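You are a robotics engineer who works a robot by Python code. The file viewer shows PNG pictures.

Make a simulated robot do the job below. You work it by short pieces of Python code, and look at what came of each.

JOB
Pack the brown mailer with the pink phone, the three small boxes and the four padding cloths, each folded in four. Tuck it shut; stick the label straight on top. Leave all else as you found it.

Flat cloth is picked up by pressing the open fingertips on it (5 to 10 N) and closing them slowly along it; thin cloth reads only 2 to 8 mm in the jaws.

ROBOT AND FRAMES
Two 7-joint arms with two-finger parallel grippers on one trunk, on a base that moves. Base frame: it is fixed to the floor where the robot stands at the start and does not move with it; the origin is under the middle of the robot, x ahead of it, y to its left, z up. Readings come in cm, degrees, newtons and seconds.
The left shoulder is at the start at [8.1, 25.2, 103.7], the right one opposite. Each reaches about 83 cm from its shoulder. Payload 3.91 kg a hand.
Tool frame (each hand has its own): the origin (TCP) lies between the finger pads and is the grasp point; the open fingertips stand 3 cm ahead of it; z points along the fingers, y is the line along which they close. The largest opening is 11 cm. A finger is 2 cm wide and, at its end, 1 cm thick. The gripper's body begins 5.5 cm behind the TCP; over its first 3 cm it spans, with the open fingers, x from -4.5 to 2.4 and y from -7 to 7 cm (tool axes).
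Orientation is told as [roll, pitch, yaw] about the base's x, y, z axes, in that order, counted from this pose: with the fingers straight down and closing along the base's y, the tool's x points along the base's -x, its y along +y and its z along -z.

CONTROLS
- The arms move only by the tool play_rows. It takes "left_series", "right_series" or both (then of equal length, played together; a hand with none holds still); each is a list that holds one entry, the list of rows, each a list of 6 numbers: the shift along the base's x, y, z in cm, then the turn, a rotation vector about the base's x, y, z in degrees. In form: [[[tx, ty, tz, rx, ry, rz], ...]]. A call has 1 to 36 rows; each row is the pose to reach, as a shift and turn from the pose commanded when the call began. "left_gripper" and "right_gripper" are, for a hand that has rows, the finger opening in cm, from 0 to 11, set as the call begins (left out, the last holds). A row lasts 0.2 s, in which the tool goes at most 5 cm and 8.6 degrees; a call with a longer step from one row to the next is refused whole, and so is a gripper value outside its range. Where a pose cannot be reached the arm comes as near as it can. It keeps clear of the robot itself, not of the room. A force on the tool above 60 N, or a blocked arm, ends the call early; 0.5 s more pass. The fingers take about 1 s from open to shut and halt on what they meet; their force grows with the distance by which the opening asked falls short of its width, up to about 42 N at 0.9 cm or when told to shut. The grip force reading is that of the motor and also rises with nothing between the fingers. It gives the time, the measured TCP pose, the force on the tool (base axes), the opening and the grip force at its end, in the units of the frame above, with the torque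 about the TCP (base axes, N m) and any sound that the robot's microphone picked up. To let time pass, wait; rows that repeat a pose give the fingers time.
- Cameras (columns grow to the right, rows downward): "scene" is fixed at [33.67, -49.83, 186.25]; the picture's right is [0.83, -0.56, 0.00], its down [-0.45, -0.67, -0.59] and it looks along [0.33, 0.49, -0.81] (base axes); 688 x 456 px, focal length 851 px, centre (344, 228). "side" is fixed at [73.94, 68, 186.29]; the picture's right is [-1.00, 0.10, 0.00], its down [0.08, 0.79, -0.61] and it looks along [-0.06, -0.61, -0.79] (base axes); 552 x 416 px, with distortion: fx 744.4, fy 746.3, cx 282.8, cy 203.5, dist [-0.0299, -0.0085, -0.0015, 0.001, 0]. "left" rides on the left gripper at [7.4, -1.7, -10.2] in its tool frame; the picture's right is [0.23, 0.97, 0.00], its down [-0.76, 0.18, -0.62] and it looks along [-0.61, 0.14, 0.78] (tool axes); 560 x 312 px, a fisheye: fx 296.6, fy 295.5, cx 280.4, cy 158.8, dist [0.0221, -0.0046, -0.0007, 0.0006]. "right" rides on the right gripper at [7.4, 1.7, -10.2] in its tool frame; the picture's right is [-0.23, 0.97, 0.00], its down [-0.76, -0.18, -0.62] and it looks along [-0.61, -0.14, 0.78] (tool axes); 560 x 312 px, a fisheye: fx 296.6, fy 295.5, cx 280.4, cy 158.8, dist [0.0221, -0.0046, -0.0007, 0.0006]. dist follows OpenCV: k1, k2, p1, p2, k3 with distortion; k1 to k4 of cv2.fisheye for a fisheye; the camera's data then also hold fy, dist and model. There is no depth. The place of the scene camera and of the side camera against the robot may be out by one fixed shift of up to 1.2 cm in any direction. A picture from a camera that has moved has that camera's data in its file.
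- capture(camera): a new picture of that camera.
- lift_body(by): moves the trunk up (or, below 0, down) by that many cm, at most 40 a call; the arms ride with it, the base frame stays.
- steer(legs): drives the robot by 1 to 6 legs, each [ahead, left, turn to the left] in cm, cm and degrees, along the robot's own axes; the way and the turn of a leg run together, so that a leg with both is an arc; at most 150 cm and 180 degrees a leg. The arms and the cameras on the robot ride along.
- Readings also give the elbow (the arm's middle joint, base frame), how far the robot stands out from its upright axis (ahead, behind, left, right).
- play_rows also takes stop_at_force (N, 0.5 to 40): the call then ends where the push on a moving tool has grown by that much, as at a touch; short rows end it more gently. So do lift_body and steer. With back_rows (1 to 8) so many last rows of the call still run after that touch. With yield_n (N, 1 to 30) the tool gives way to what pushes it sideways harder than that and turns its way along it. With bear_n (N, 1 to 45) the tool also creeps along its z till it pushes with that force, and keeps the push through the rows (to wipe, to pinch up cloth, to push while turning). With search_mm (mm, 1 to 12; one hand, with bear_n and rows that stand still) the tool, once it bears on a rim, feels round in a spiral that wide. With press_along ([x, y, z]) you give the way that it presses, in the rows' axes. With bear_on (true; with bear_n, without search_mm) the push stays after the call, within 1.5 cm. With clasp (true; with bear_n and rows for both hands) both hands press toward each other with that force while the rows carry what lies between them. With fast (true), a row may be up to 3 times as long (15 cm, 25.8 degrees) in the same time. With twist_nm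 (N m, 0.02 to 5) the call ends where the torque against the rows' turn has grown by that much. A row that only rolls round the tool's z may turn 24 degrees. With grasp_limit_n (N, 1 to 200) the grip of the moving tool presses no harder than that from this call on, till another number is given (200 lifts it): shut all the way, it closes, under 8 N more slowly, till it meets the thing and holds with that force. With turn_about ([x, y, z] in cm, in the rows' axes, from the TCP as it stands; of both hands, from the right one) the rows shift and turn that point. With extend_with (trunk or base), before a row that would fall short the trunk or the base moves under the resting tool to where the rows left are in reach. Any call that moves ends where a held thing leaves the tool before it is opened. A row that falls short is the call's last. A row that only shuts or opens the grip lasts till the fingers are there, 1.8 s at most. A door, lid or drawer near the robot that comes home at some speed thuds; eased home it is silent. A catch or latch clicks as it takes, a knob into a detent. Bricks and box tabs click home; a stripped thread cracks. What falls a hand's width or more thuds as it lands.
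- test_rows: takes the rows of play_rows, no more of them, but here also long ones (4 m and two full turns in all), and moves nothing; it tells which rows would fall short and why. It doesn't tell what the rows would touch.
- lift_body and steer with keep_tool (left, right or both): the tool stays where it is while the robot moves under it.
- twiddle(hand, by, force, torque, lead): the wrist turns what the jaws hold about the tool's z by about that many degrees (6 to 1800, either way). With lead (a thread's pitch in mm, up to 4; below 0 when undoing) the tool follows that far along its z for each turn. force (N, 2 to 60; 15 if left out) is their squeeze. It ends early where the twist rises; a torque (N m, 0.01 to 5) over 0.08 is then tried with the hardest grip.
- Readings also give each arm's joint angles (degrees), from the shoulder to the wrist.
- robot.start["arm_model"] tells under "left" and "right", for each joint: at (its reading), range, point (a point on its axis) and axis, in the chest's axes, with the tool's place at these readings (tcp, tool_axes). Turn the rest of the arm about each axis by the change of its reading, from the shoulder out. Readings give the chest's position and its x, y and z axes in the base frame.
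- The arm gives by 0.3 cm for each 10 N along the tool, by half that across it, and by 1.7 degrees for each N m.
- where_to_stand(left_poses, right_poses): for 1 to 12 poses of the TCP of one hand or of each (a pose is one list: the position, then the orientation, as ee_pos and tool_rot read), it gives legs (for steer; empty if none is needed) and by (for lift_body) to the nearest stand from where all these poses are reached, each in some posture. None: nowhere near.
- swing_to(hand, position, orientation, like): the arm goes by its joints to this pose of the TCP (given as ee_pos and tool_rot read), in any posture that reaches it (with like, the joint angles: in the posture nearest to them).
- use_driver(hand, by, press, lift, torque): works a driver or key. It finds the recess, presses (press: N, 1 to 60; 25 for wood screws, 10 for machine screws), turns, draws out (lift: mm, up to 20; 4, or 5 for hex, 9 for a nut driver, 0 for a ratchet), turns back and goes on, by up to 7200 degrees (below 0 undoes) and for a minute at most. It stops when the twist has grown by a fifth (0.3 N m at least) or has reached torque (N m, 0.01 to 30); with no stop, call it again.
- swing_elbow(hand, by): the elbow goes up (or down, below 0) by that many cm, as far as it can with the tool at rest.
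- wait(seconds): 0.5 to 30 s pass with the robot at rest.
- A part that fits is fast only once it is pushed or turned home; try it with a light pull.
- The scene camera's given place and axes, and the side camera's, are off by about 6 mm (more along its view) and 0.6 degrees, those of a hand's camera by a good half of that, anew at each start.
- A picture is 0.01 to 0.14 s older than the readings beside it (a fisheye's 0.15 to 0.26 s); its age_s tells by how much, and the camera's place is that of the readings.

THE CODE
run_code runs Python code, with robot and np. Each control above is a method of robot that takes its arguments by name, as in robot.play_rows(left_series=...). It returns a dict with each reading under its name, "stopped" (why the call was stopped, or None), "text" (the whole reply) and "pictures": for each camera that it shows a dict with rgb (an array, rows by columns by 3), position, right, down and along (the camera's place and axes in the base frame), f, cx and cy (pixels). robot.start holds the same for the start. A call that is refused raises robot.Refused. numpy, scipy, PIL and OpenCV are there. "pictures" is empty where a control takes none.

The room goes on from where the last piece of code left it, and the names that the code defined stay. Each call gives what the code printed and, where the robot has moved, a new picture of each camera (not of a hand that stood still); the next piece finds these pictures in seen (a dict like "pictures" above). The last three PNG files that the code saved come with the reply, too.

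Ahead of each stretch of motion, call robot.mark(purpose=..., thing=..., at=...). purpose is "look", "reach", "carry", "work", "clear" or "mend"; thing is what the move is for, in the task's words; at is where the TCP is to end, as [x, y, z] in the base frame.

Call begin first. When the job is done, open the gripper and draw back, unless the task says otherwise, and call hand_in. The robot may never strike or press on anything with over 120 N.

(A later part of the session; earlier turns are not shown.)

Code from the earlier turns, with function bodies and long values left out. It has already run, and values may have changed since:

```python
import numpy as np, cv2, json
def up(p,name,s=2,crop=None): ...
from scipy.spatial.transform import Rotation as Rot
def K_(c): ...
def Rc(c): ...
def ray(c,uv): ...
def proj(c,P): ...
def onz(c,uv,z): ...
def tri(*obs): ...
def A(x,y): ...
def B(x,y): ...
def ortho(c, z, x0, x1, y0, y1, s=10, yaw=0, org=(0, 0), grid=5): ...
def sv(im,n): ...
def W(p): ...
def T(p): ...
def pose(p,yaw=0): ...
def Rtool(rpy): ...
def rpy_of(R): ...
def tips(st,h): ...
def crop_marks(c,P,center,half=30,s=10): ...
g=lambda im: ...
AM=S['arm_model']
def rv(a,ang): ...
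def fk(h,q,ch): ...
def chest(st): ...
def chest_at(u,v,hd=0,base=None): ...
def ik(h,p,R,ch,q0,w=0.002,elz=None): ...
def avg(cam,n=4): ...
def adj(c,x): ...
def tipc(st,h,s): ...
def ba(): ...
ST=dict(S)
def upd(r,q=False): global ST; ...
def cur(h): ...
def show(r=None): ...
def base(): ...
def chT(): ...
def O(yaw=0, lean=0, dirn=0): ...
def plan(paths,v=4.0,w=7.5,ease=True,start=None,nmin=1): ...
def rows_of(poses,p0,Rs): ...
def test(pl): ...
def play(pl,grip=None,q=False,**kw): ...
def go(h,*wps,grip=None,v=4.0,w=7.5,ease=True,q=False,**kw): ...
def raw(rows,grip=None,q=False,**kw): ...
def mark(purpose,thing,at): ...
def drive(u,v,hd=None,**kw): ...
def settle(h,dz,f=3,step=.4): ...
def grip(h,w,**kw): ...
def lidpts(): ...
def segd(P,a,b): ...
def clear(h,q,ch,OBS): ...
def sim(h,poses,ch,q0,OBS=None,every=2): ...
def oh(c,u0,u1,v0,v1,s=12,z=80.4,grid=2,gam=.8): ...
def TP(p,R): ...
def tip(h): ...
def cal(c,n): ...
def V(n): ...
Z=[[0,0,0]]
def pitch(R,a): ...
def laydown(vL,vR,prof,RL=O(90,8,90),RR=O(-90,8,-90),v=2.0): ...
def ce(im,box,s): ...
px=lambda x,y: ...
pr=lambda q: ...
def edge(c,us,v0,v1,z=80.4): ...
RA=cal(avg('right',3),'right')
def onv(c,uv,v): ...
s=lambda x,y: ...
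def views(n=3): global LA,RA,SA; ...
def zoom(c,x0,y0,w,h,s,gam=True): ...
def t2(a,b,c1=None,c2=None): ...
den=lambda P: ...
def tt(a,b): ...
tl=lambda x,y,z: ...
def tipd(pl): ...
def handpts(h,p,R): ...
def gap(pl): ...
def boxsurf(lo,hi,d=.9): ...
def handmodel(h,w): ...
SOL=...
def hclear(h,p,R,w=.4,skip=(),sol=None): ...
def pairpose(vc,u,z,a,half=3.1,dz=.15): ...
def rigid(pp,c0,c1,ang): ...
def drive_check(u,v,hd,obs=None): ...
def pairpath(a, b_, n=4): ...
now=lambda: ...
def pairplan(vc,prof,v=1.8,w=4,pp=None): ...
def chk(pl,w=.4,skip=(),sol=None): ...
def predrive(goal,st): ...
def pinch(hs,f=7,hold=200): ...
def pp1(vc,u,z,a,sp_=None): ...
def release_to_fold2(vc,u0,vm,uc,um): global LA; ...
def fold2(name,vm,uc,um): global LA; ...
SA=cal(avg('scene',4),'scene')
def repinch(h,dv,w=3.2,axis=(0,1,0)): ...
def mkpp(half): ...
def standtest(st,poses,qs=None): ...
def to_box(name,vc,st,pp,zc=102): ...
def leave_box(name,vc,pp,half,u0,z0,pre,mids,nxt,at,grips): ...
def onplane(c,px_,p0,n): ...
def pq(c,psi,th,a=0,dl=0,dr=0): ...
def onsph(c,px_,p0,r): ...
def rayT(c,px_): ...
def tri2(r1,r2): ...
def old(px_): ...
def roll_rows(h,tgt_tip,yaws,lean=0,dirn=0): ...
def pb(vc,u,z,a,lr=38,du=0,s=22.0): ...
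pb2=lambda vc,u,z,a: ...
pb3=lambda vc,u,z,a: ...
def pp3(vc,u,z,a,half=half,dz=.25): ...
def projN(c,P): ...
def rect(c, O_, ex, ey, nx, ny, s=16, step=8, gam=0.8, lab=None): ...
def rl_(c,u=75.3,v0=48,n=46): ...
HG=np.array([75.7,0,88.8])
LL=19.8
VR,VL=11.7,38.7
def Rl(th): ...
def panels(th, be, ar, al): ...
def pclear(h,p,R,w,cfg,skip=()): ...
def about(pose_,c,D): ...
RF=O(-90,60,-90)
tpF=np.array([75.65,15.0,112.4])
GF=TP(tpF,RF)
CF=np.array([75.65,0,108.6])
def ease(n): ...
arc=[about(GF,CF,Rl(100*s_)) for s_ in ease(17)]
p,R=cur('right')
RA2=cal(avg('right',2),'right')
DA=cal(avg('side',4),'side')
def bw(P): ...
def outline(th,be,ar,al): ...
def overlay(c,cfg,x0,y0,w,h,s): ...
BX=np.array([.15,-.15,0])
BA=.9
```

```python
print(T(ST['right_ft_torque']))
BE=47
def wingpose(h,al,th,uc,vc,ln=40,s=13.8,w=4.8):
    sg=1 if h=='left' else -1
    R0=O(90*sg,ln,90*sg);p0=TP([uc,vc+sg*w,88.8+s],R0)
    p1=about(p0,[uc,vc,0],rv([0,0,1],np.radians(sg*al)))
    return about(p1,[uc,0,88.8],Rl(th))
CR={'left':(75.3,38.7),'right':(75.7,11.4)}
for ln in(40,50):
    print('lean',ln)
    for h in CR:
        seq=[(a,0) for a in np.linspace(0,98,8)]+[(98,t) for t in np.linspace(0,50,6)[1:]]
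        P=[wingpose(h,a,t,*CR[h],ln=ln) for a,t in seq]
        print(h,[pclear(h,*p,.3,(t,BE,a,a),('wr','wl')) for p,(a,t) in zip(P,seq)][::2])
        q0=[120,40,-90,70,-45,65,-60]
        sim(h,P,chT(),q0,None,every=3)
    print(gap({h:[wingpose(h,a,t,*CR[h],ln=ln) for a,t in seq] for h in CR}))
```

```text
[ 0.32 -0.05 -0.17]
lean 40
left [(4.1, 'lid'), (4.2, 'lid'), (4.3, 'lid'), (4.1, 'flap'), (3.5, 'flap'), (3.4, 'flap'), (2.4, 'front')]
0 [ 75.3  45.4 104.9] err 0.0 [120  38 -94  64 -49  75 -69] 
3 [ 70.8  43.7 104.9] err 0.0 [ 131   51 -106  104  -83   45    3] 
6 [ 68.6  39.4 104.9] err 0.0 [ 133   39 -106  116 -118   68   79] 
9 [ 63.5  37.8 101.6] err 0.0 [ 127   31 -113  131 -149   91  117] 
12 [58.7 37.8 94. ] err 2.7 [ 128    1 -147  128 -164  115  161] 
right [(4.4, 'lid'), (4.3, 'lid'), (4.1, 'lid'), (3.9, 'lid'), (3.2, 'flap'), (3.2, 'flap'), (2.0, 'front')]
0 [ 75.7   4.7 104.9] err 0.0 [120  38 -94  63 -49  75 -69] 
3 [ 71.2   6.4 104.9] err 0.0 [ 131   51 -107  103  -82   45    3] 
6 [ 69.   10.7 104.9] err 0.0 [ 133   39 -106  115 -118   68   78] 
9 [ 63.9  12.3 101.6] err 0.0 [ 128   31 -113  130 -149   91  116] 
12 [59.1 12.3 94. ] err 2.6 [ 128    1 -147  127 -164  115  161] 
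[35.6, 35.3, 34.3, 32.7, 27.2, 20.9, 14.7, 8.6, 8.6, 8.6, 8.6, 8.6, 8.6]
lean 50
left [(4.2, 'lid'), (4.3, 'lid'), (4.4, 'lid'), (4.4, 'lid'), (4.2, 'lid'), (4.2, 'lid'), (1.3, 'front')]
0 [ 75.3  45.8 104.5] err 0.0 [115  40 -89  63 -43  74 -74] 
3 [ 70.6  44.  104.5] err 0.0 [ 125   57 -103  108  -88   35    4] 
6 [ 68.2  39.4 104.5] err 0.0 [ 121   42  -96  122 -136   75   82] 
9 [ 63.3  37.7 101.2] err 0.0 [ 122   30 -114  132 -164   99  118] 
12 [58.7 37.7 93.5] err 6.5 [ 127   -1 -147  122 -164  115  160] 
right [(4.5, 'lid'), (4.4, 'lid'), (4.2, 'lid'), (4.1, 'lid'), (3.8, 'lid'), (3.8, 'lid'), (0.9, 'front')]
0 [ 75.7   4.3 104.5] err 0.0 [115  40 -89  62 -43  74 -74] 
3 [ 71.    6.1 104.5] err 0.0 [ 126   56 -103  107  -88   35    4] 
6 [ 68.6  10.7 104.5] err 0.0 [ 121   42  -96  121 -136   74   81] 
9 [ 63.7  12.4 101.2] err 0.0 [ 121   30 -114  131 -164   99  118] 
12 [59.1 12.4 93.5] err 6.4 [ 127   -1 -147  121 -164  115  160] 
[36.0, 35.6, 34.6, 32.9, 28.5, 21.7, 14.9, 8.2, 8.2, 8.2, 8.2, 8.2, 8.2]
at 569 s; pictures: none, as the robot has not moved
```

```python
seq=[(a,0) for a in np.linspace(0,98,8)]+[(98,t) for t in np.linspace(0,50,6)[1:]]
for ln,w_ in((25,5.3),(32,5.1),(40,4.8)):
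    pl={h:[wingpose(h,a,t,*CR[h],ln=ln,w=w_) for a,t in seq] for h in CR}
    print(ln,[min(pclear(h,*p,.3,(t,BE,a,a),('wr','wl')) for p,(a,t) in zip(pl[h],seq)) for h in CR]);test(pl)
    sim('left',pl['left'],chT(),[120,40,-90,70,-45,65,-60],None,every=4)
```

```text
25 [(1.2, 'flap'), (1.0, 'flap')]
13 rows: every row is in reach
0 [ 75.3  45.3 105.3] err 0.0 [ 126   34 -100   65  -58   79  -62] 
4 [ 69.9  42.4 105.3] err 0.0 [ 140   41 -113  101  -83   58   24] 
8 [ 66.   37.8 103.9] err 0.0 [ 145   29 -119  116 -108   68   99] 
12 [58.5 37.8 94.4] err 0.0 [ 132    7 -145  134 -164  105  158] 
32 [(2.1, 'flap'), (2.1, 'flap')]
13 rows: left hand would fall short: row 13 (row 13: joint 3, 5 at its end (1 is at the shoulder); short by 0.8 cm and 3.0 degrees; another posture of the arm reaches the last pose; with extend_with the robot looks for a place from which the rows are in reach)
right hand would fall short: row 13 (row 13: joint 3, 5 at its end (1 is at the shoulder); short by 0.7 cm and 2.0 degrees; another posture of the arm reaches the last pose; with extend_with the robot looks for a place from which the rows are in reach)
0 [ 75.3  45.4 105.1] err 0.0 [124  36 -97  65 -54  77 -65] 
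4 [ 69.8  42.4 105.1] err 0.0 [ 138   45 -111  106  -91   53   29] 
8 [ 65.9  37.8 103.7] err 0.0 [ 139   31 -114  119 -120   74  104] 
12 [58.5 37.8 94.2] err 0.7 [ 129    3 -147  132 -164  112  161] 
40 [(2.4, 'front'), (2.0, 'front')]
13 rows: left hand would fall short: row 13 (row 13: joint 3, 5 at its end (1 is at the shoulder); short by 2.2 cm and 7.0 degrees; another posture of the arm reaches the last pose; with extend_with the robot looks for a place from which the rows are in reach)
right hand would fall short: row 13 (row 13: joint 3, 5 at its end (1 is at the shoulder); short by 2.2 cm and 8.0 degrees; another posture of the arm reaches the last pose; with extend_with the robot looks for a place from which the rows are in reach)
0 [ 75.3  45.4 104.9] err 0.0 [120  38 -94  64 -49  75 -69] 
4 [ 69.7  42.5 104.9] err 0.0 [ 133   50 -107  111 -101   48   34] 
8 [ 65.9  37.8 103.5] err 0.0 [ 131   32 -109  123 -133   83  106] 
12 [58.7 37.8 94. ] err 2.7 [ 128    1 -147  128 -164  115  161]
at 569 s; pictures: scene, side
```

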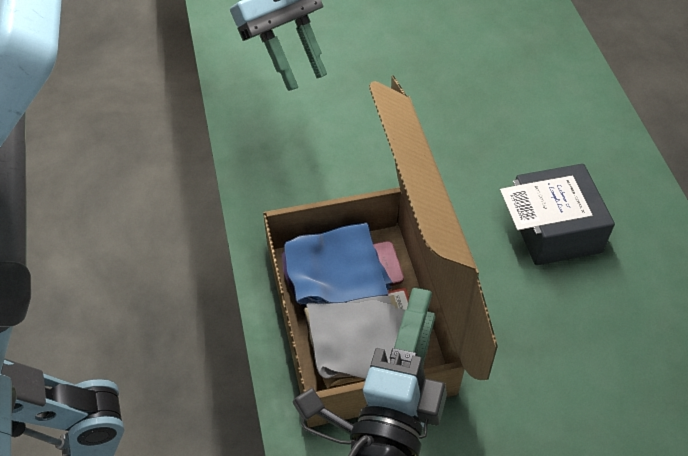

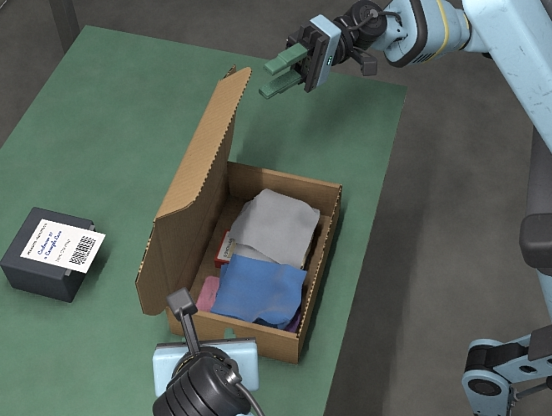

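```python
print(robot.start['chest position'],robot.start['chest axes'],robot.start.get('trunk travel left (down, up)'));print(chT(),base())
```

```text
[6.42, 0.01, 104.83] [[0.8319, 0.0, -0.5549], [0.0, 1.0, 0.0], [0.5549, 0.0, 0.8319]] [-29.8, 21.6]
(array([ 16.75,  24.99, 116.81]), array([[ 0.91, -0.  ,  0.41],
       [ 0.  ,  1.  ,  0.  ],
       [-0.41,  0.  ,  0.91]])) (array([12.58, 24.59]), 0.0)
at 569 s; pictures: none, as the robot has not moved
```

```python
def seqtest(h,P,ch,q0):
    q=np.array(q0,float);E=[];Q=[]
    for p,R in P:
        q,e=ik(h,p,R,ch,q);E.append(e);Q.append(q)
    lo,hi=np.array(AM[h]['range']).T;m=np.minimum(np.array(Q)-lo,hi-np.array(Q)).min(0)
    return round(max(E),1),'j%d'%(m.argmin()+1),int(m.min()),Q[0].round().astype(int),Q[-1].round().astype(int)
def flappt(th,be,d,off=.15):
    R=Rl(th);Rf=R@Rl(be);return HG+R@[0,0,LL]+Rf@[off,0,d],Rf
def flappose(th,be,v,d=4.3,ln=None,dirn=180,yaw=-180):
    P,Rf=flappt(th,be,d);ln=th+be-90 if ln is None else ln
    return TP(P+[0,v,0],O(yaw,ln,dirn))
PW={h:[wingpose(h,a,t,*CR[h],ln=35,w=5) for a,t in seq] for h in CR}
FP=[flappose(t,b,21) for t,b in((50,47),(50,70),(52,90),(55,107),(63,107),(72,107))]
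for nm,bs in(('start',None),('mid',(np.array([5.3,0,110.8]),rv([0,1,0],np.radians(29.2)))),('low',(np.array([7.5,0,98.8]),rv([0,1,0],np.radians(38))))):
    for u_ in(7,10,12.6):
        ch=chest_at(u_,25,0,base=bs)
        print(nm,u_,seqtest('right',PW['right'],ch,[120,40,-90,70,-45,65,-60]),'| flap',seqtest('right',FP,ch,[130,20,-110,100,-80,70,60])[:3])
```

```text
start 7 (np.float64(0.0), 'j5', 0, array([140,  22, -93,  33, -50,  95, -72]), array([ 152,   17, -134,  136, -164,  104,  143])) | flap (np.float64(0.0), 'j6', 0)
start 10 (np.float64(0.0), 'j5', 0, array([141,  31, -92,  52, -50,  90, -64]), array([ 149,   18, -132,  141, -164,  111,  142])) | flap (np.float64(0.0), 'j6', 0)
start 12.6 (np.float64(0.5), 'j4', 0, array([141,  36, -91,  63, -51,  87, -59]), array([ 151,   13, -133,  144, -159,  115,  148])) | flap (np.float64(0.3), 'j2', 0)
mid 7 (np.float64(0.0), 'j5', 0, array([130,  22, -94,  35, -50,  90, -75]), array([ 144,    6, -146,  130, -164,  103,  157])) | flap (np.float64(0.0), 'j6', 0)
mid 10 (np.float64(0.0), 'j5', 0, array([131,  31, -94,  53, -51,  84, -67]), array([ 143,    7, -144,  134, -164,  109,  157])) | flap (np.float64(0.0), 'j6', 0)
mid 12.6 (np.float64(0.0), 'j6', 0, array([132,  37, -94,  64, -52,  81, -62]), array([ 141,    6, -143,  138, -163,  115,  157])) | flap (np.float64(1.6), 'j6', 0)
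low 7 (np.float64(0.0), 'j1', 0, array([150,  13, -93,  17, -50, 105, -75]), array([ 159,   25, -123,  139, -159,  103,  131])) | flap (np.float64(0.0), 'j6', 0)
low 10 (np.float64(0.2), 'j1', 0, array([150,  27, -90,  45, -50,  97, -63]), array([ 160,   23, -123,  144, -156,  108,  135])) | flap (np.float64(0.0), 'j6', 0)
low 12.6 (np.float64(2.2), 'j4', 0, array([151,  33, -89,  57, -50,  94, -57]), array([ 168,   13, -128,  144, -146,  107,  147])) | flap (np.float64(0.3), 'j6', 0)
at 569 s; pictures: none, as the robot has not moved
```

```python
def wingpose2(h,al,th,cap=42,ln=30,s=13.8,w=5.1):
    p,R=wingpose(h,al,th,*CR[h],ln=ln,s=s,w=w)
    if th>cap-6:
        ex=(th-cap+6)**2/24 if th<cap+6 else th-cap
        c=p+1.7*R[:,2];return about((p,R),c,Rl(-ex))
    return p,R
seq=[(a,0) for a in np.linspace(0,98,8)]+[(98,t) for t in np.linspace(0,52,7)[1:]]
full={h:[wingpose2(h,a,t) for a,t in seq] for h in CR}
print([min(pclear(h,*p,.3,(t,BE,a,a),('wr','wl')) for p,(a,t) in zip(full[h],seq)) for h in CR])
G0={h:full[h][0] for h in CR};PRE={h:(G0[h][0]-6.3*G0[h][1][:,2],G0[h][1]) for h in CR}
p,R=cur('right');mid=Rot.from_rotvec(.55*Rot.from_matrix(PRE['right'][1]@R.T).as_rotvec()).as_matrix()@R
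pl=plan({'left':[TP([70,50.5,107.5],O(98,36,98)),PRE['left']],'right':[TP([70.5,2,109],mid),PRE['right']]},v=2.5,w=7.5)
print([min(pclear(h,p,R,3.5,(0,BE,0,0)) for p,R in pl[h]) for h in pl])
t=test({h:pl[h]+full[h] for h in pl})
mark('reach','mailer lid wings',G0['right'][0])
if 'every row' in t and min(pclear(h,p,R,3.5,(0,BE,0,0))[0] for h in pl for p,R in pl[h])>1:
    play(pl,{'left':3,'right':3})
    views(4);LA=cal(avg('left',4),'left')
    BX=np.zeros(3);BA=0;HG[0]=75.5
    sv(np.hstack([overlay(LA,(0,BE,0,0),170,0,220,220,4),overlay(RA,(0,BE,0,0),170,0,220,220,4)]),'a.png');HG[0]=75.7
```

```text
[(0.3, 'flap'), (0.4, 'flap')]
[(2.8, 'wl0'), (3.1, 'wr0')]
30 rows: every row is in reach
t 573.1 stopped: None
  > left joints allow a turn about the tool's z of: [110.0, -250.0]
  > right joints allow a turn about the tool's z of: [240.0, -110.0]
l [ 75.28  48.48 110.63] [-0.1 30.  90. ] F [ 1.1  1.2 -0.8] w 3.02 g 0.1 el [ 47.  68. 121.] q [123  36 -84  60 -62  89 -63]
r [ 75.68   1.66 110.64] [  0.   30.3 -90. ] F [-0.1  0.5 -0.4] w 3.04 g 0.0 el [ 48. -17. 118.] q [115  35 -69  59 -73  95 -61]
at 573 s; pictures: scene, right, left, side, a.png
```

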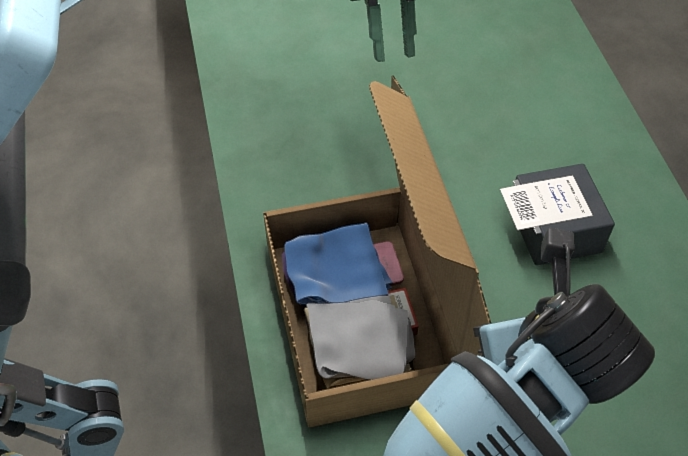

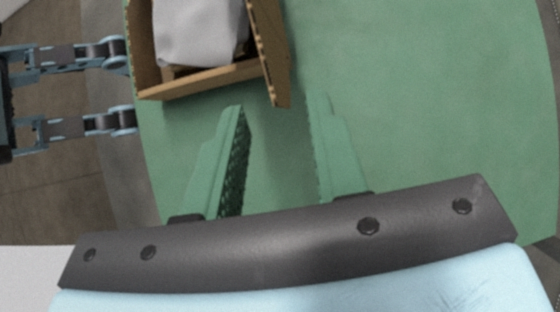

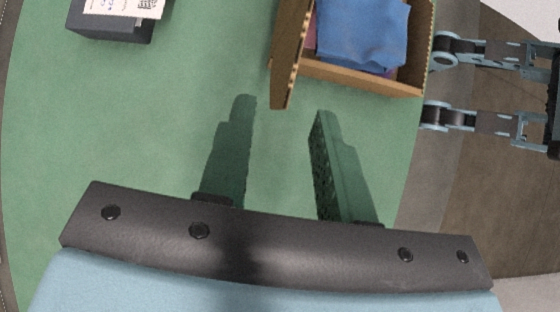

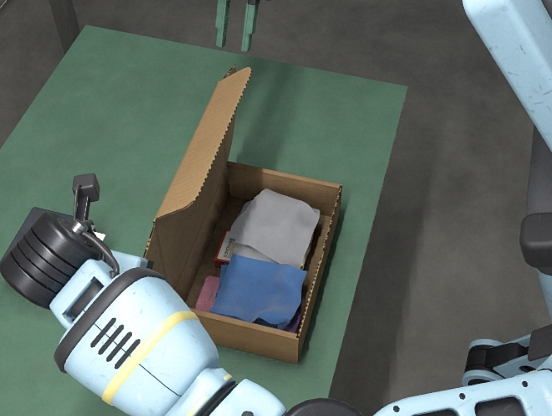

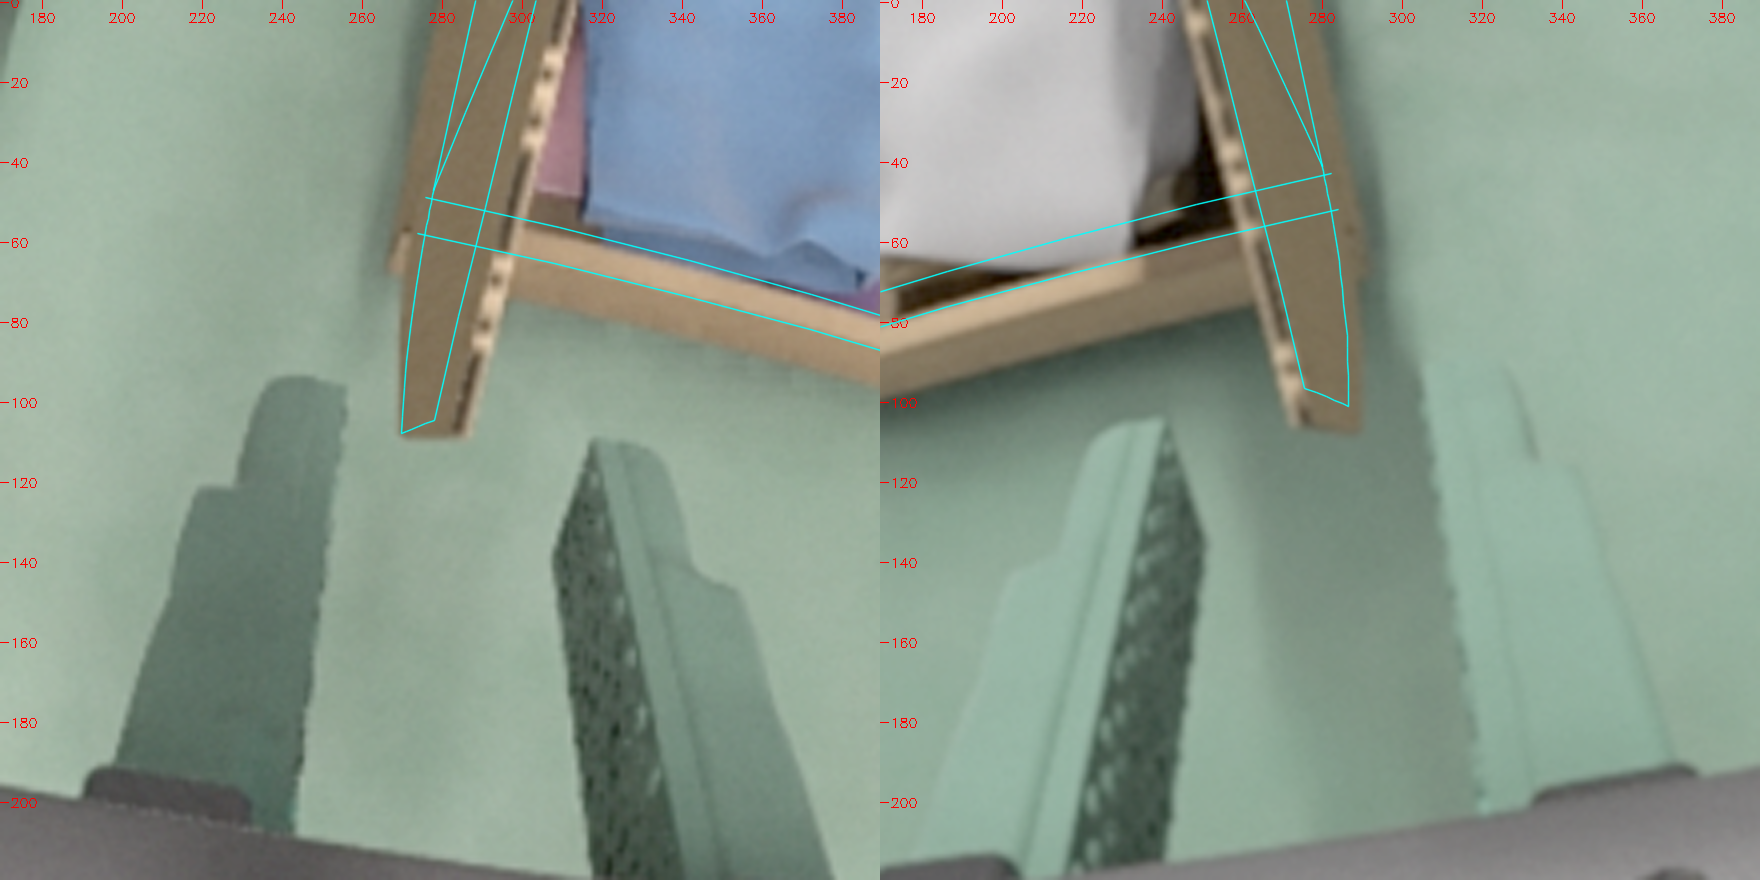

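```python
CR={'left':(75.75,38.9),'right':(75.9,11.25)};HG[0]=75.8
SOL['leftw']=([55.2,39.4,80],[75.9,40.7,88.7]);SOL['rightw']=([55.2,9.7,80],[75.9,11.0,88.7])
for ln,cap,w_,s_,thm in((33,44,5.4,13.6,54),(35,42,5.4,13.4,54),(33,46,5.4,13.6,54),(38,38,5.3,13.2,54)):
    seq=[(a,2.3) for a in np.linspace(0,98,8)]+[(98,t) for t in np.linspace(2.3,thm,8)[1:]]
    full={h:[wingpose2(h,a,t,cap,ln,s_,w_) for a,t in seq] for h in CR}
    print(ln,cap,[min(pclear(h,*p,.3,(t,BE,a,a),('wr','wl')) for p,(a,t) in zip(full[h],seq)) for h in CR]);test(full)
```

```text
33 44 [(1.2, 'flap'), (1.2, 'flap')]
15 rows: every row is in reach
35 42 [(1.4, 'flap'), (1.3, 'flap')]
15 rows: every row is in reach
33 46 [(1.4, 'flap'), (1.4, 'flap')]
15 rows: left hand would fall short: row 15 (row 15: joint 3, 5 at its end (1 is at the shoulder); short by 1.2 cm and 1.0 degrees; another posture of the arm reaches the last pose; with extend_with the robot looks for a place from which the rows are in reach)
right hand would fall short: row 15 (row 15: joint 3, 5 at its end (1 is at the shoulder); short by 1.1 cm and 1.0 degrees; another posture of the arm reaches the last pose; with extend_with the robot looks for a place from which the rows are in reach)
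38 38 [(1.2, 'flap'), (1.1, 'flap')]
15 rows: every row is in reach
at 573 s; pictures: scene, side
```

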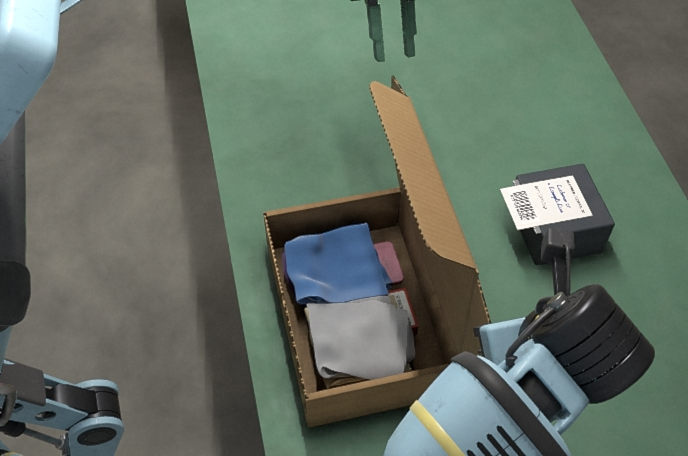

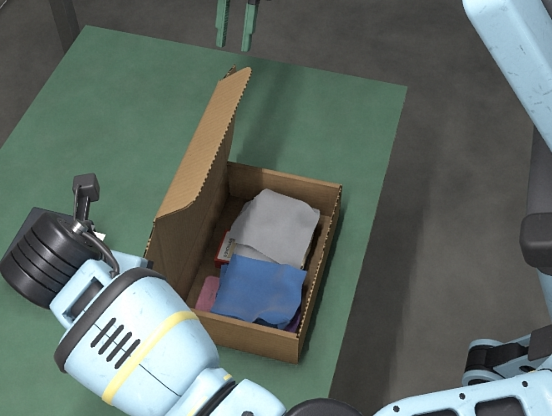

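```python
WP_=lambda h,a,t:wingpose2(h,a,t,42,35,13.4,5.4)
pl=plan({h:[WP_(h,0,2.3)] for h in CR},v=2)
play(pl,{'left':2.0,'right':2.0},q=True)
raw({'left':Z*2,'right':Z*2},grip={'left':.1,'right':.1},grasp_limit_n=10,q=True)
print([(ST[h+'_width'],ST[h+'_grip_force'],T(ST[h+'_ft_force'])) for h in CR])
if all(.15<ST[h+'_width']<.45 for h in CR):
    pl={h:[WP_(h,97*s_,2.3) for s_ in ease(15)] for h in CR}
    mark('work','mailer lid wings',pl['right'][-1][0])
    r=play(pl,stop_at_force=8)
views(3);LA=cal(avg('left',3),'left');DA=cal(avg('side',3),'side')
sv(np.hstack([zoom(LA,150,0,260,220,3),zoom(RA,150,0,260,220,3)]),'a.png')
```

```text
[(0.26, 9.7, array([ 0.94,  0.9 , -0.2 ])), (0.26, 10.9, array([-0.95,  1.35, -0.2 ]))]
t 581.7 stopped: None
  > left joints allow a turn about the tool's z of: [270.0, -110.0]
  > right joints allow a turn about the tool's z of: [110.0, -270.0]
l [ 68.08  38.11 104.35] [   0.3   37.3 -172.8] F [ 0.2  3.4 -0.2] w 0.26 g 9.5 el [ 47.  66. 122.] q [ 127   33  -99  113 -118   82   90]
r [ 68.21  11.97 104.42] [  0.   37.8 172.7] F [ 0.5 -1.5  1.4] w 0.26 g 10.6 el [ 48. -16. 114.] q [ 110   33  -78  113 -128   96   82]
at 582 s; pictures: scene, right, left, side, a.png
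```

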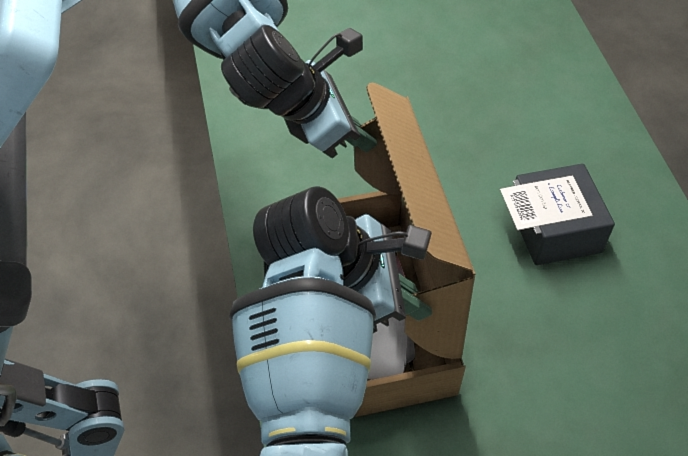

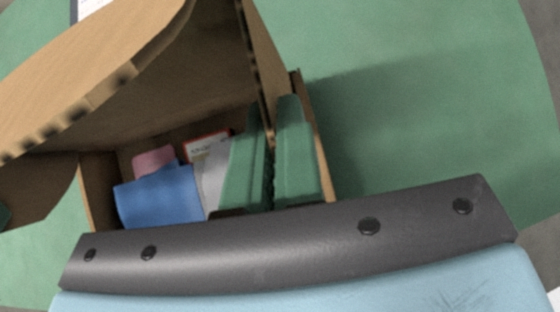

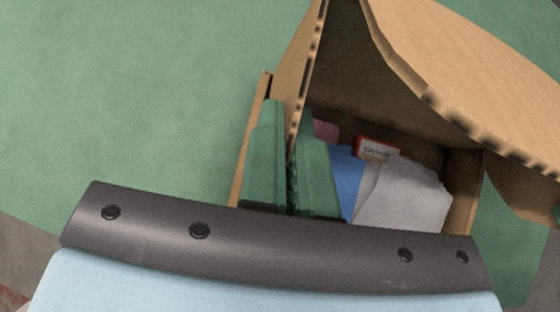

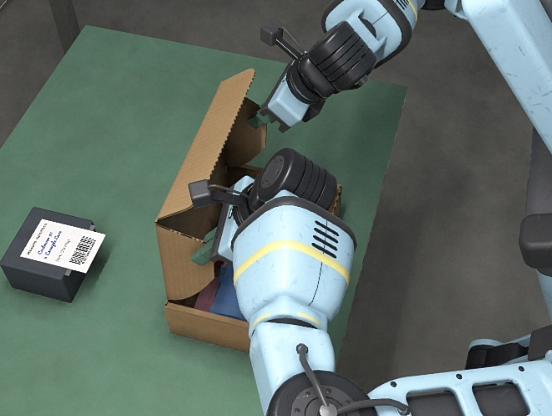

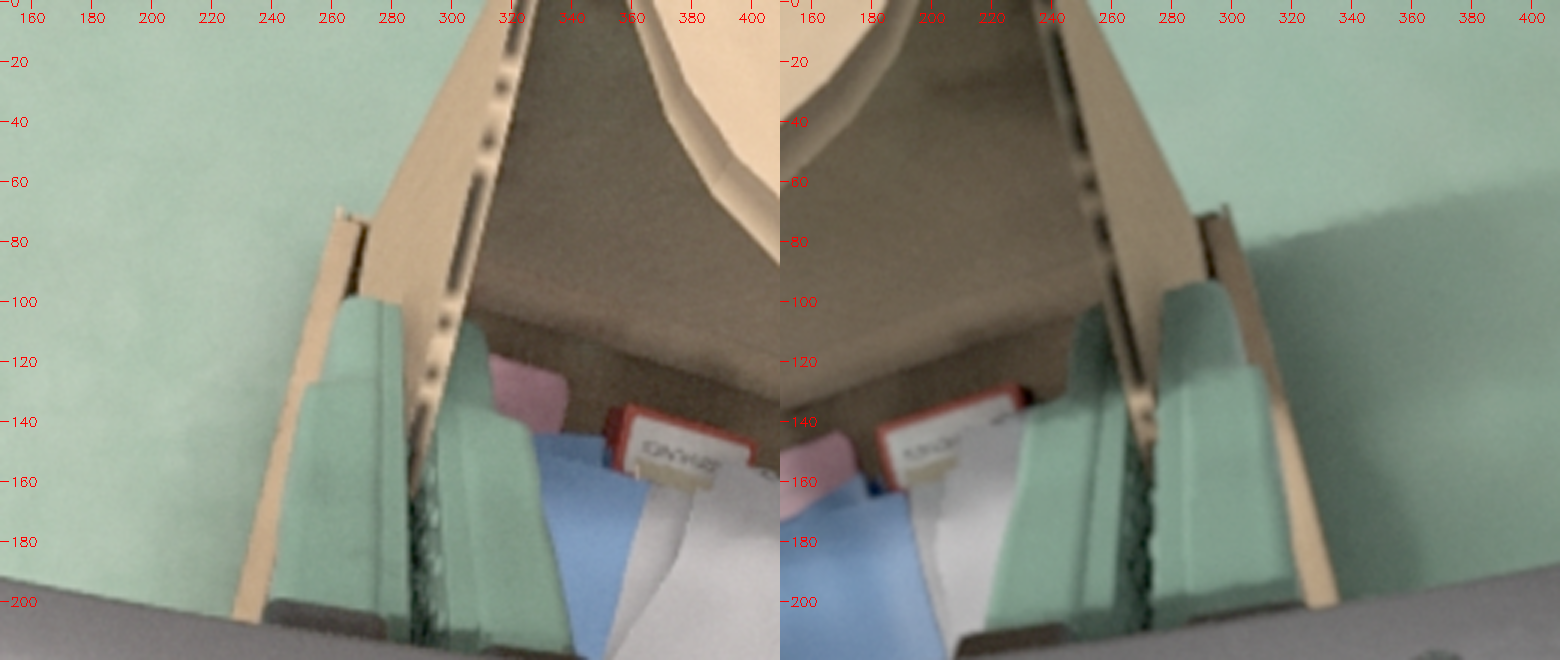

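```python
pl={h:[WP_(h,97-2*s_,2.3+51.7*s_) for s_ in ease(15)] for h in CR}
mark('work','mailer lid',pl['right'][-1][0])
if 'every row' in test(pl): r=play(pl,stop_at_force=8)
views(4);LA=cal(avg('left',4),'left');DA=cal(avg('side',4),'side')
sv(np.hstack([overlay(SA,(54,BE,94,94),200,150,290,290,3),overlay(DA,(54,BE,94,94),130,90,260,290,3)]),'a.png')
print([T(ST[h+'_ft_torque']) for h in CR])
```

```text
15 rows: left hand would fall short: row 13, 14, 15 (row 13: joint 3, 5 at its end (1 is at the shoulder); short by 1.2 cm and 1.0 degrees; another posture of the arm reaches the last pose; with extend_with the robot looks for a place from which the rows are in reach)
right hand would fall short: row 13, 14, 15 (row 13: joint 3, 5 at its end (1 is at the shoulder); short by 1.1 cm and 1.0 degrees; another posture of the arm reaches the last pose; with extend_with the robot looks for a place from which the rows are in reach)
[array([-0.15,  0.06,  0.02]), array([-0.01,  0.14, -0.14])]
at 582 s; pictures: scene, side, a.png
```

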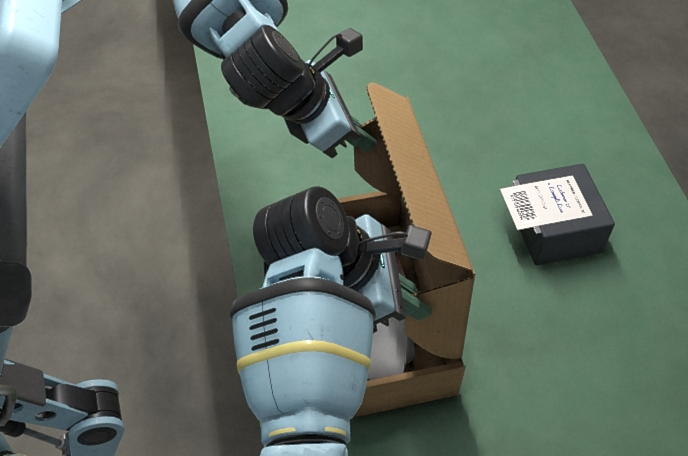

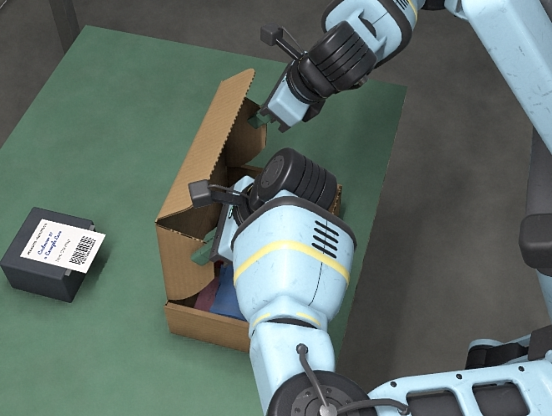

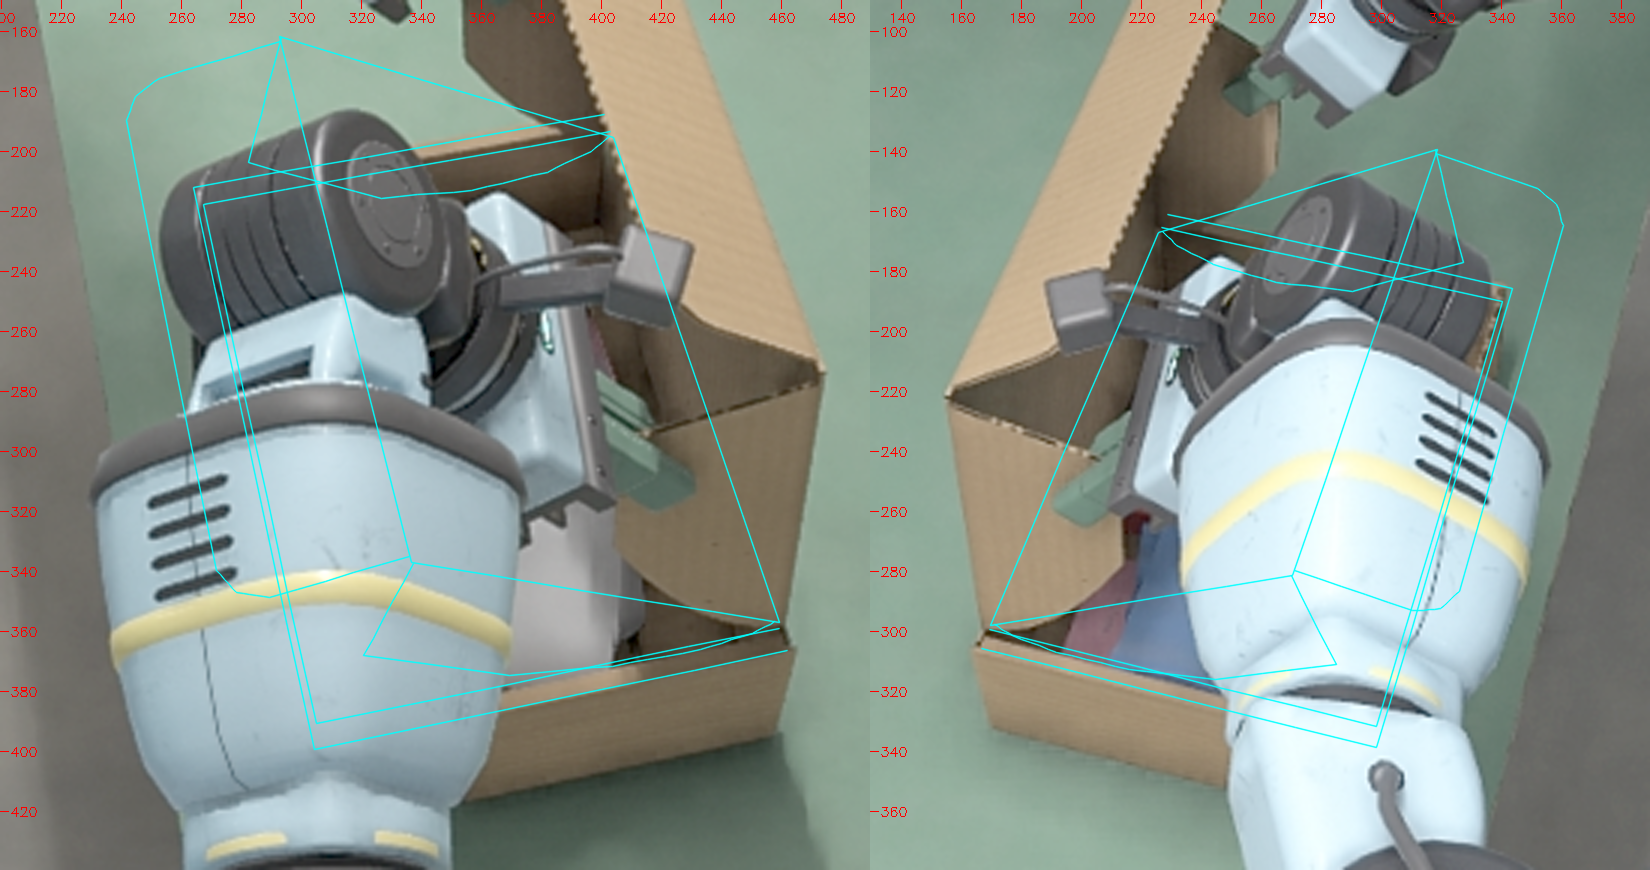

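```python
HG[0]=76.15
P0=now()
def lowerpose(h,d,cap=35):
    p,R=about(P0[h],[HG[0],0,88.75],Rl(d))
    ex=0 if d<cap-8 else ((d-cap+8)**2/32 if d<cap+8 else d-cap)
    return about((p,R),p+1.7*R[:,2],Rl(-ex))
for cap in(36,34,32):
    pl={h:[lowerpose(h,51*s_,cap) for s_ in ease(15)] for h in CR}
    print(cap,[min(pclear(h,*p,.3,(3.5+51*s_,BE,95,95),('wr','wl')) for p,s_ in zip(pl[h],ease(15))) for h in CR])
    if 'every row' in test(pl):
        r=play(pl,stop_at_force=8);break
views(4);LA=cal(avg('left',4),'left');DA=cal(avg('side',4),'side')
sv(np.hstack([overlay(SA,(54,BE,94,94),200,150,290,290,3),overlay(DA,(54,BE,94,94),130,90,260,290,3)]),'a.png')
print([T(ST[h+'_ft_torque']) for h in CR])
```

```text
36 [(0.8, 'flap'), (0.8, 'flap')]
15 rows: every row is in reach
t 588.3 stopped: None
  > left joints allow a turn about the tool's z of: [330.0, -10.0]
  > right joints allow a turn about the tool's z of: [10.0, -330.0]
l [58.94 38.08 92.81] [  15.5   73.  -160.1] F [-0.2  2.   2.6] w 0.31 g 12.0 el [ 51.  53. 123.] q [ 130    7 -146  132 -165  103  156]
r [59.02 12.15 92.98] [-15.7  73.4 159.9] F [-1.1  3.1  3.1] w 0.31 g 12.4 el [ 51.  -3. 122.] q [ 130    8 -146  132 -165  104  156]
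[array([-0.26, -0.25, -0.39]), array([ 0.08, -0.25,  0.13])]
at 588 s; pictures: scene, right, left, side, a.png
```

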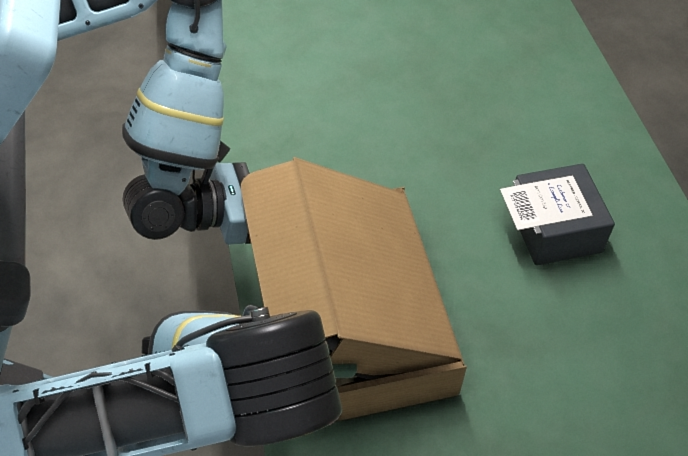

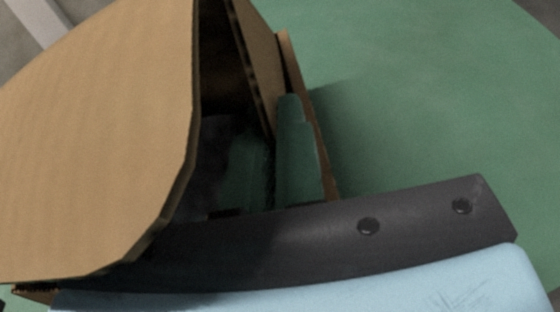

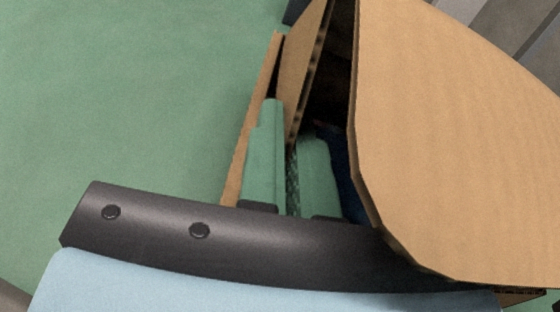

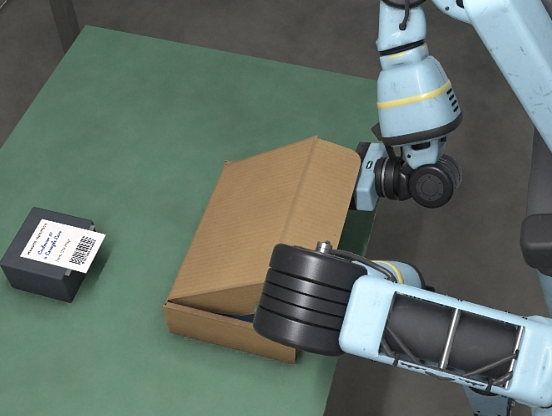

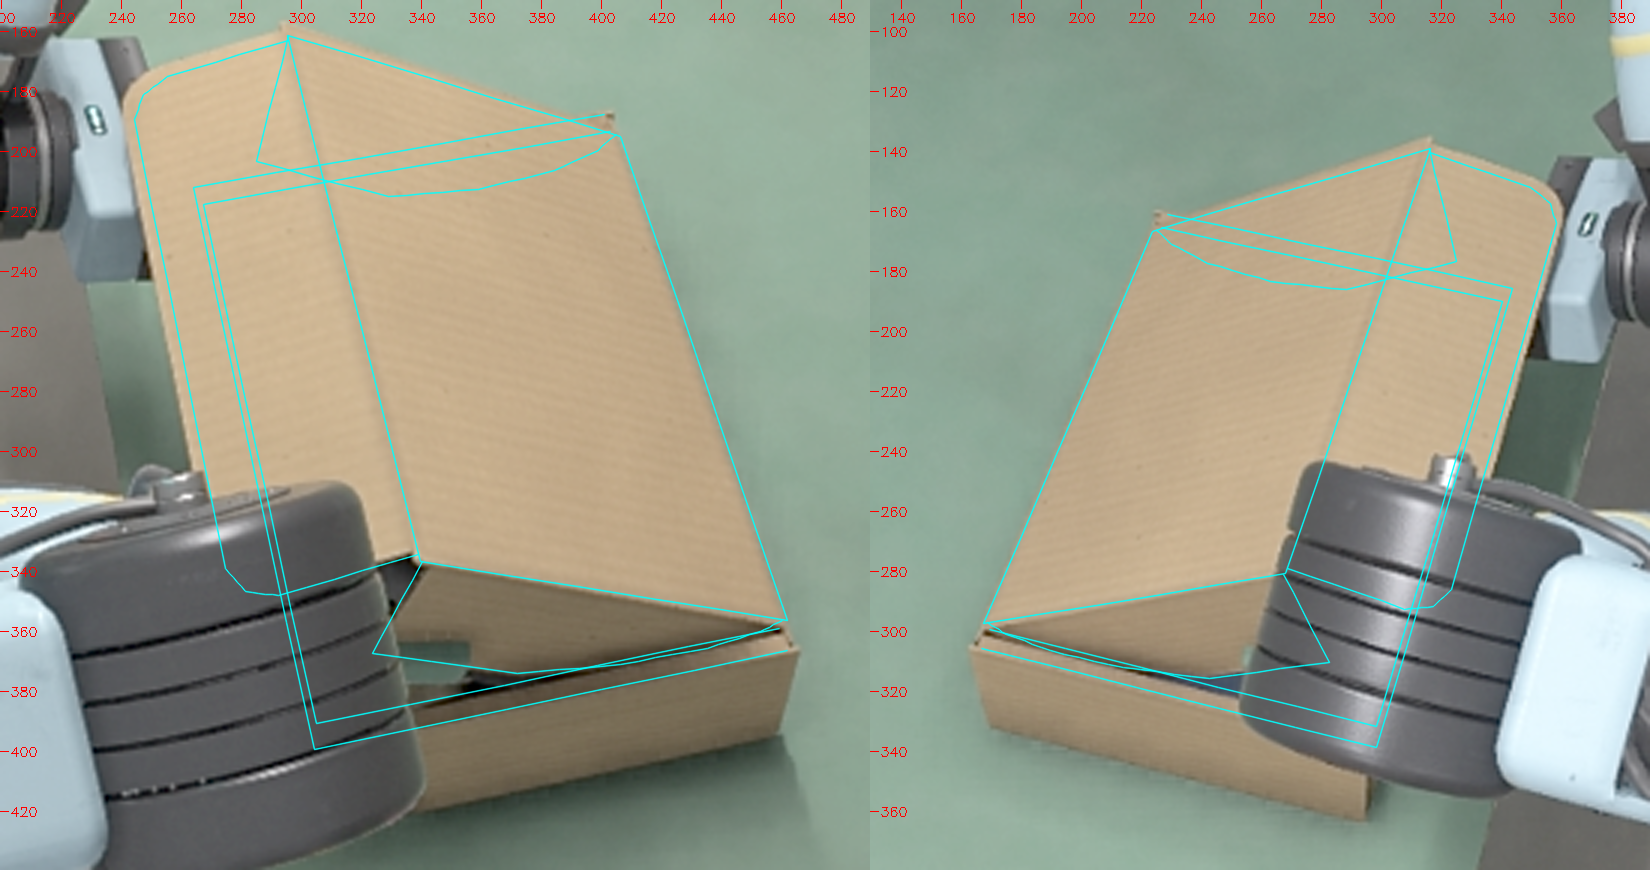

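```python
for k in('front','back'): SOL[k]=([SOL[k][0][0]+.45,9.7,80],[SOL[k][1][0]+.45,40.7,88.7])
for k in('leftw','rightw'): SOL[k]=([55.65,SOL[k][0][1],80],[76.35,SOL[k][1][1],88.7])
HG[2]=88.8
def touch(P,n,R,gap_=0):
    h_=max(-n@(R@[cx,cy,0]) for cx in(-.95,.95) for cy in(-.95,.95))
    return TP(np.array(P)+n*(h_+gap_),R)
def lidpose(th,R,s=10.5,v=31,gap_=0):
    A_=Rl(th);return touch(HG+A_@[.15,v,s],A_[:,0],R,gap_)
def flappose(th,be,R,v=20,d=4.3,gap_=0):
    A_=Rl(th);Rf=A_@Rl(be);return touch(HG+A_@[0,0,LL]+Rf@[.15,v,d],Rf[:,0],R,gap_)
RLid=O(150,24,105)
p,R=cur('left');z_=R[:,2]
pl=plan({'left':[(p-4.8*z_,R),TP([55.5,45,96.5],O(182,66,172)),TP([60,47,103],O(168,45,140)),lidpose(53,RLid,v=35,gap_=4),lidpose(53,RLid,gap_=.6)]},v=2.5,w=7)
print([pclear('left',p_,R_,1.6,(53,45,90,90),('wl',) if i<4 else ()) for i,(p_,R_) in enumerate(pl['left'])])
print(min(gap({'left':pl['left'],'right':[cur('right')]*len(pl['left'])})));test(pl)
sim('left',pl['left'],chT(),ST['left_joint angles'],None,every=5);
```

```text
[(1.8, 'flap'), (1.9, 'flap'), (2.7, 'flap'), (2.3, 'flap'), (2.5, 'flap'), (4.2, 'flap'), (5.3, 'flap'), (5.9, 'flap'), (6.4, 'flap'), (6.9, 'flap'), (7.4, 'flap'), (6.8, 'lid'), (5.7, 'wl2'), (4.9, 'wl2'), (4.2, 'lid'), (3.9, 'lid'), (4.1, 'lid'), (4.3, 'lid'), (3.9, 'lid'), (2.7, 'lid'), (1.3, 'lid'), (0.5, 'lid')]
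9.5
22 rows: left hand would fall short: row 4, 5, 6, 7, 8, 9, 10, 11, 12, 13, 14, 15, 16 (row 4: joint 3, 4, 5 at its end (1 is at the shoulder); short by 0.9 cm and 1.0 degrees; another posture of the arm reaches the last pose; with extend_with the robot looks for a place from which the rows are in reach)
0 [57.9 37.9 93. ] err 0.0 [ 130    6 -146  134 -164  105  157] 
5 [52.8 44.6 97.1] err 6.1 [ 140   17 -147  144 -164   94  154] 
10 [ 57.8  48.3 105. ] err 0.0 [  52   39   -5  137 -118   97   37] 
15 [ 67.1  42.3 103.7] err 0.0 [  77   26  -25  102 -113  108   22] 
20 [68.9 32.9 99.6] err 0.0 [  81   15  -36   90 -119  105   20] 
21 [68.4 32.2 99.1] err 0.0 [  80   14  -36   91 -120  105   21]
at 588 s; pictures: scene, side
```

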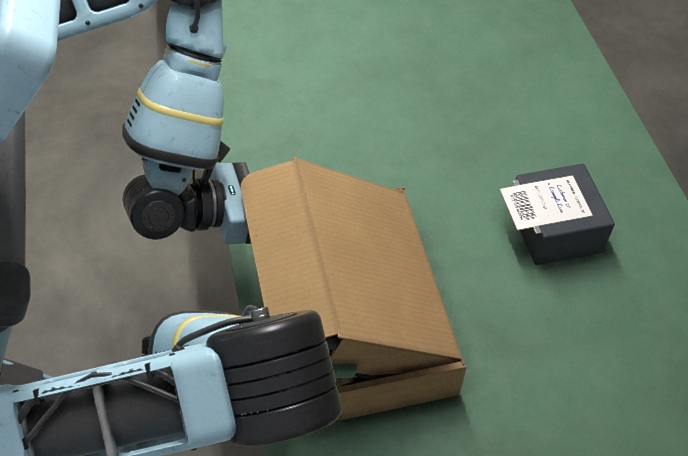

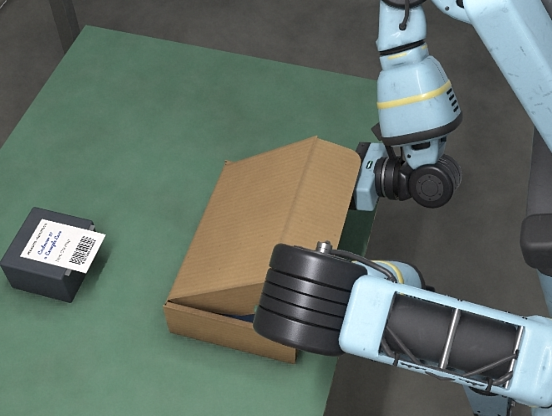

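```python
print(show())
views(2)
from PIL import Image
sv(SA['rgb'],'a.png'); 
DA=cal(avg('side',2),'side'); sv(DA['rgb'],'b.png')
LA=cal(avg('left',2),'left')
sv(np.vstack([LA['rgb'],RA['rgb']]),'c.png')
```

```text
l [58.94 38.08 92.81] [  15.5   73.  -160.1] F [-0.2  2.   2.6] w 0.31 g 12.0 el [ 51.  53. 123.] q [ 130    7 -146  132 -165  103  156]
r [59.02 12.15 92.98] [-15.7  73.4 159.9] F [-1.1  3.1  3.1] w 0.31 g 12.4 el [ 51.  -3. 122.] q [ 130    8 -146  132 -165  104  156]
None
at 588 s; pictures: a.png, b.png, c.png
```

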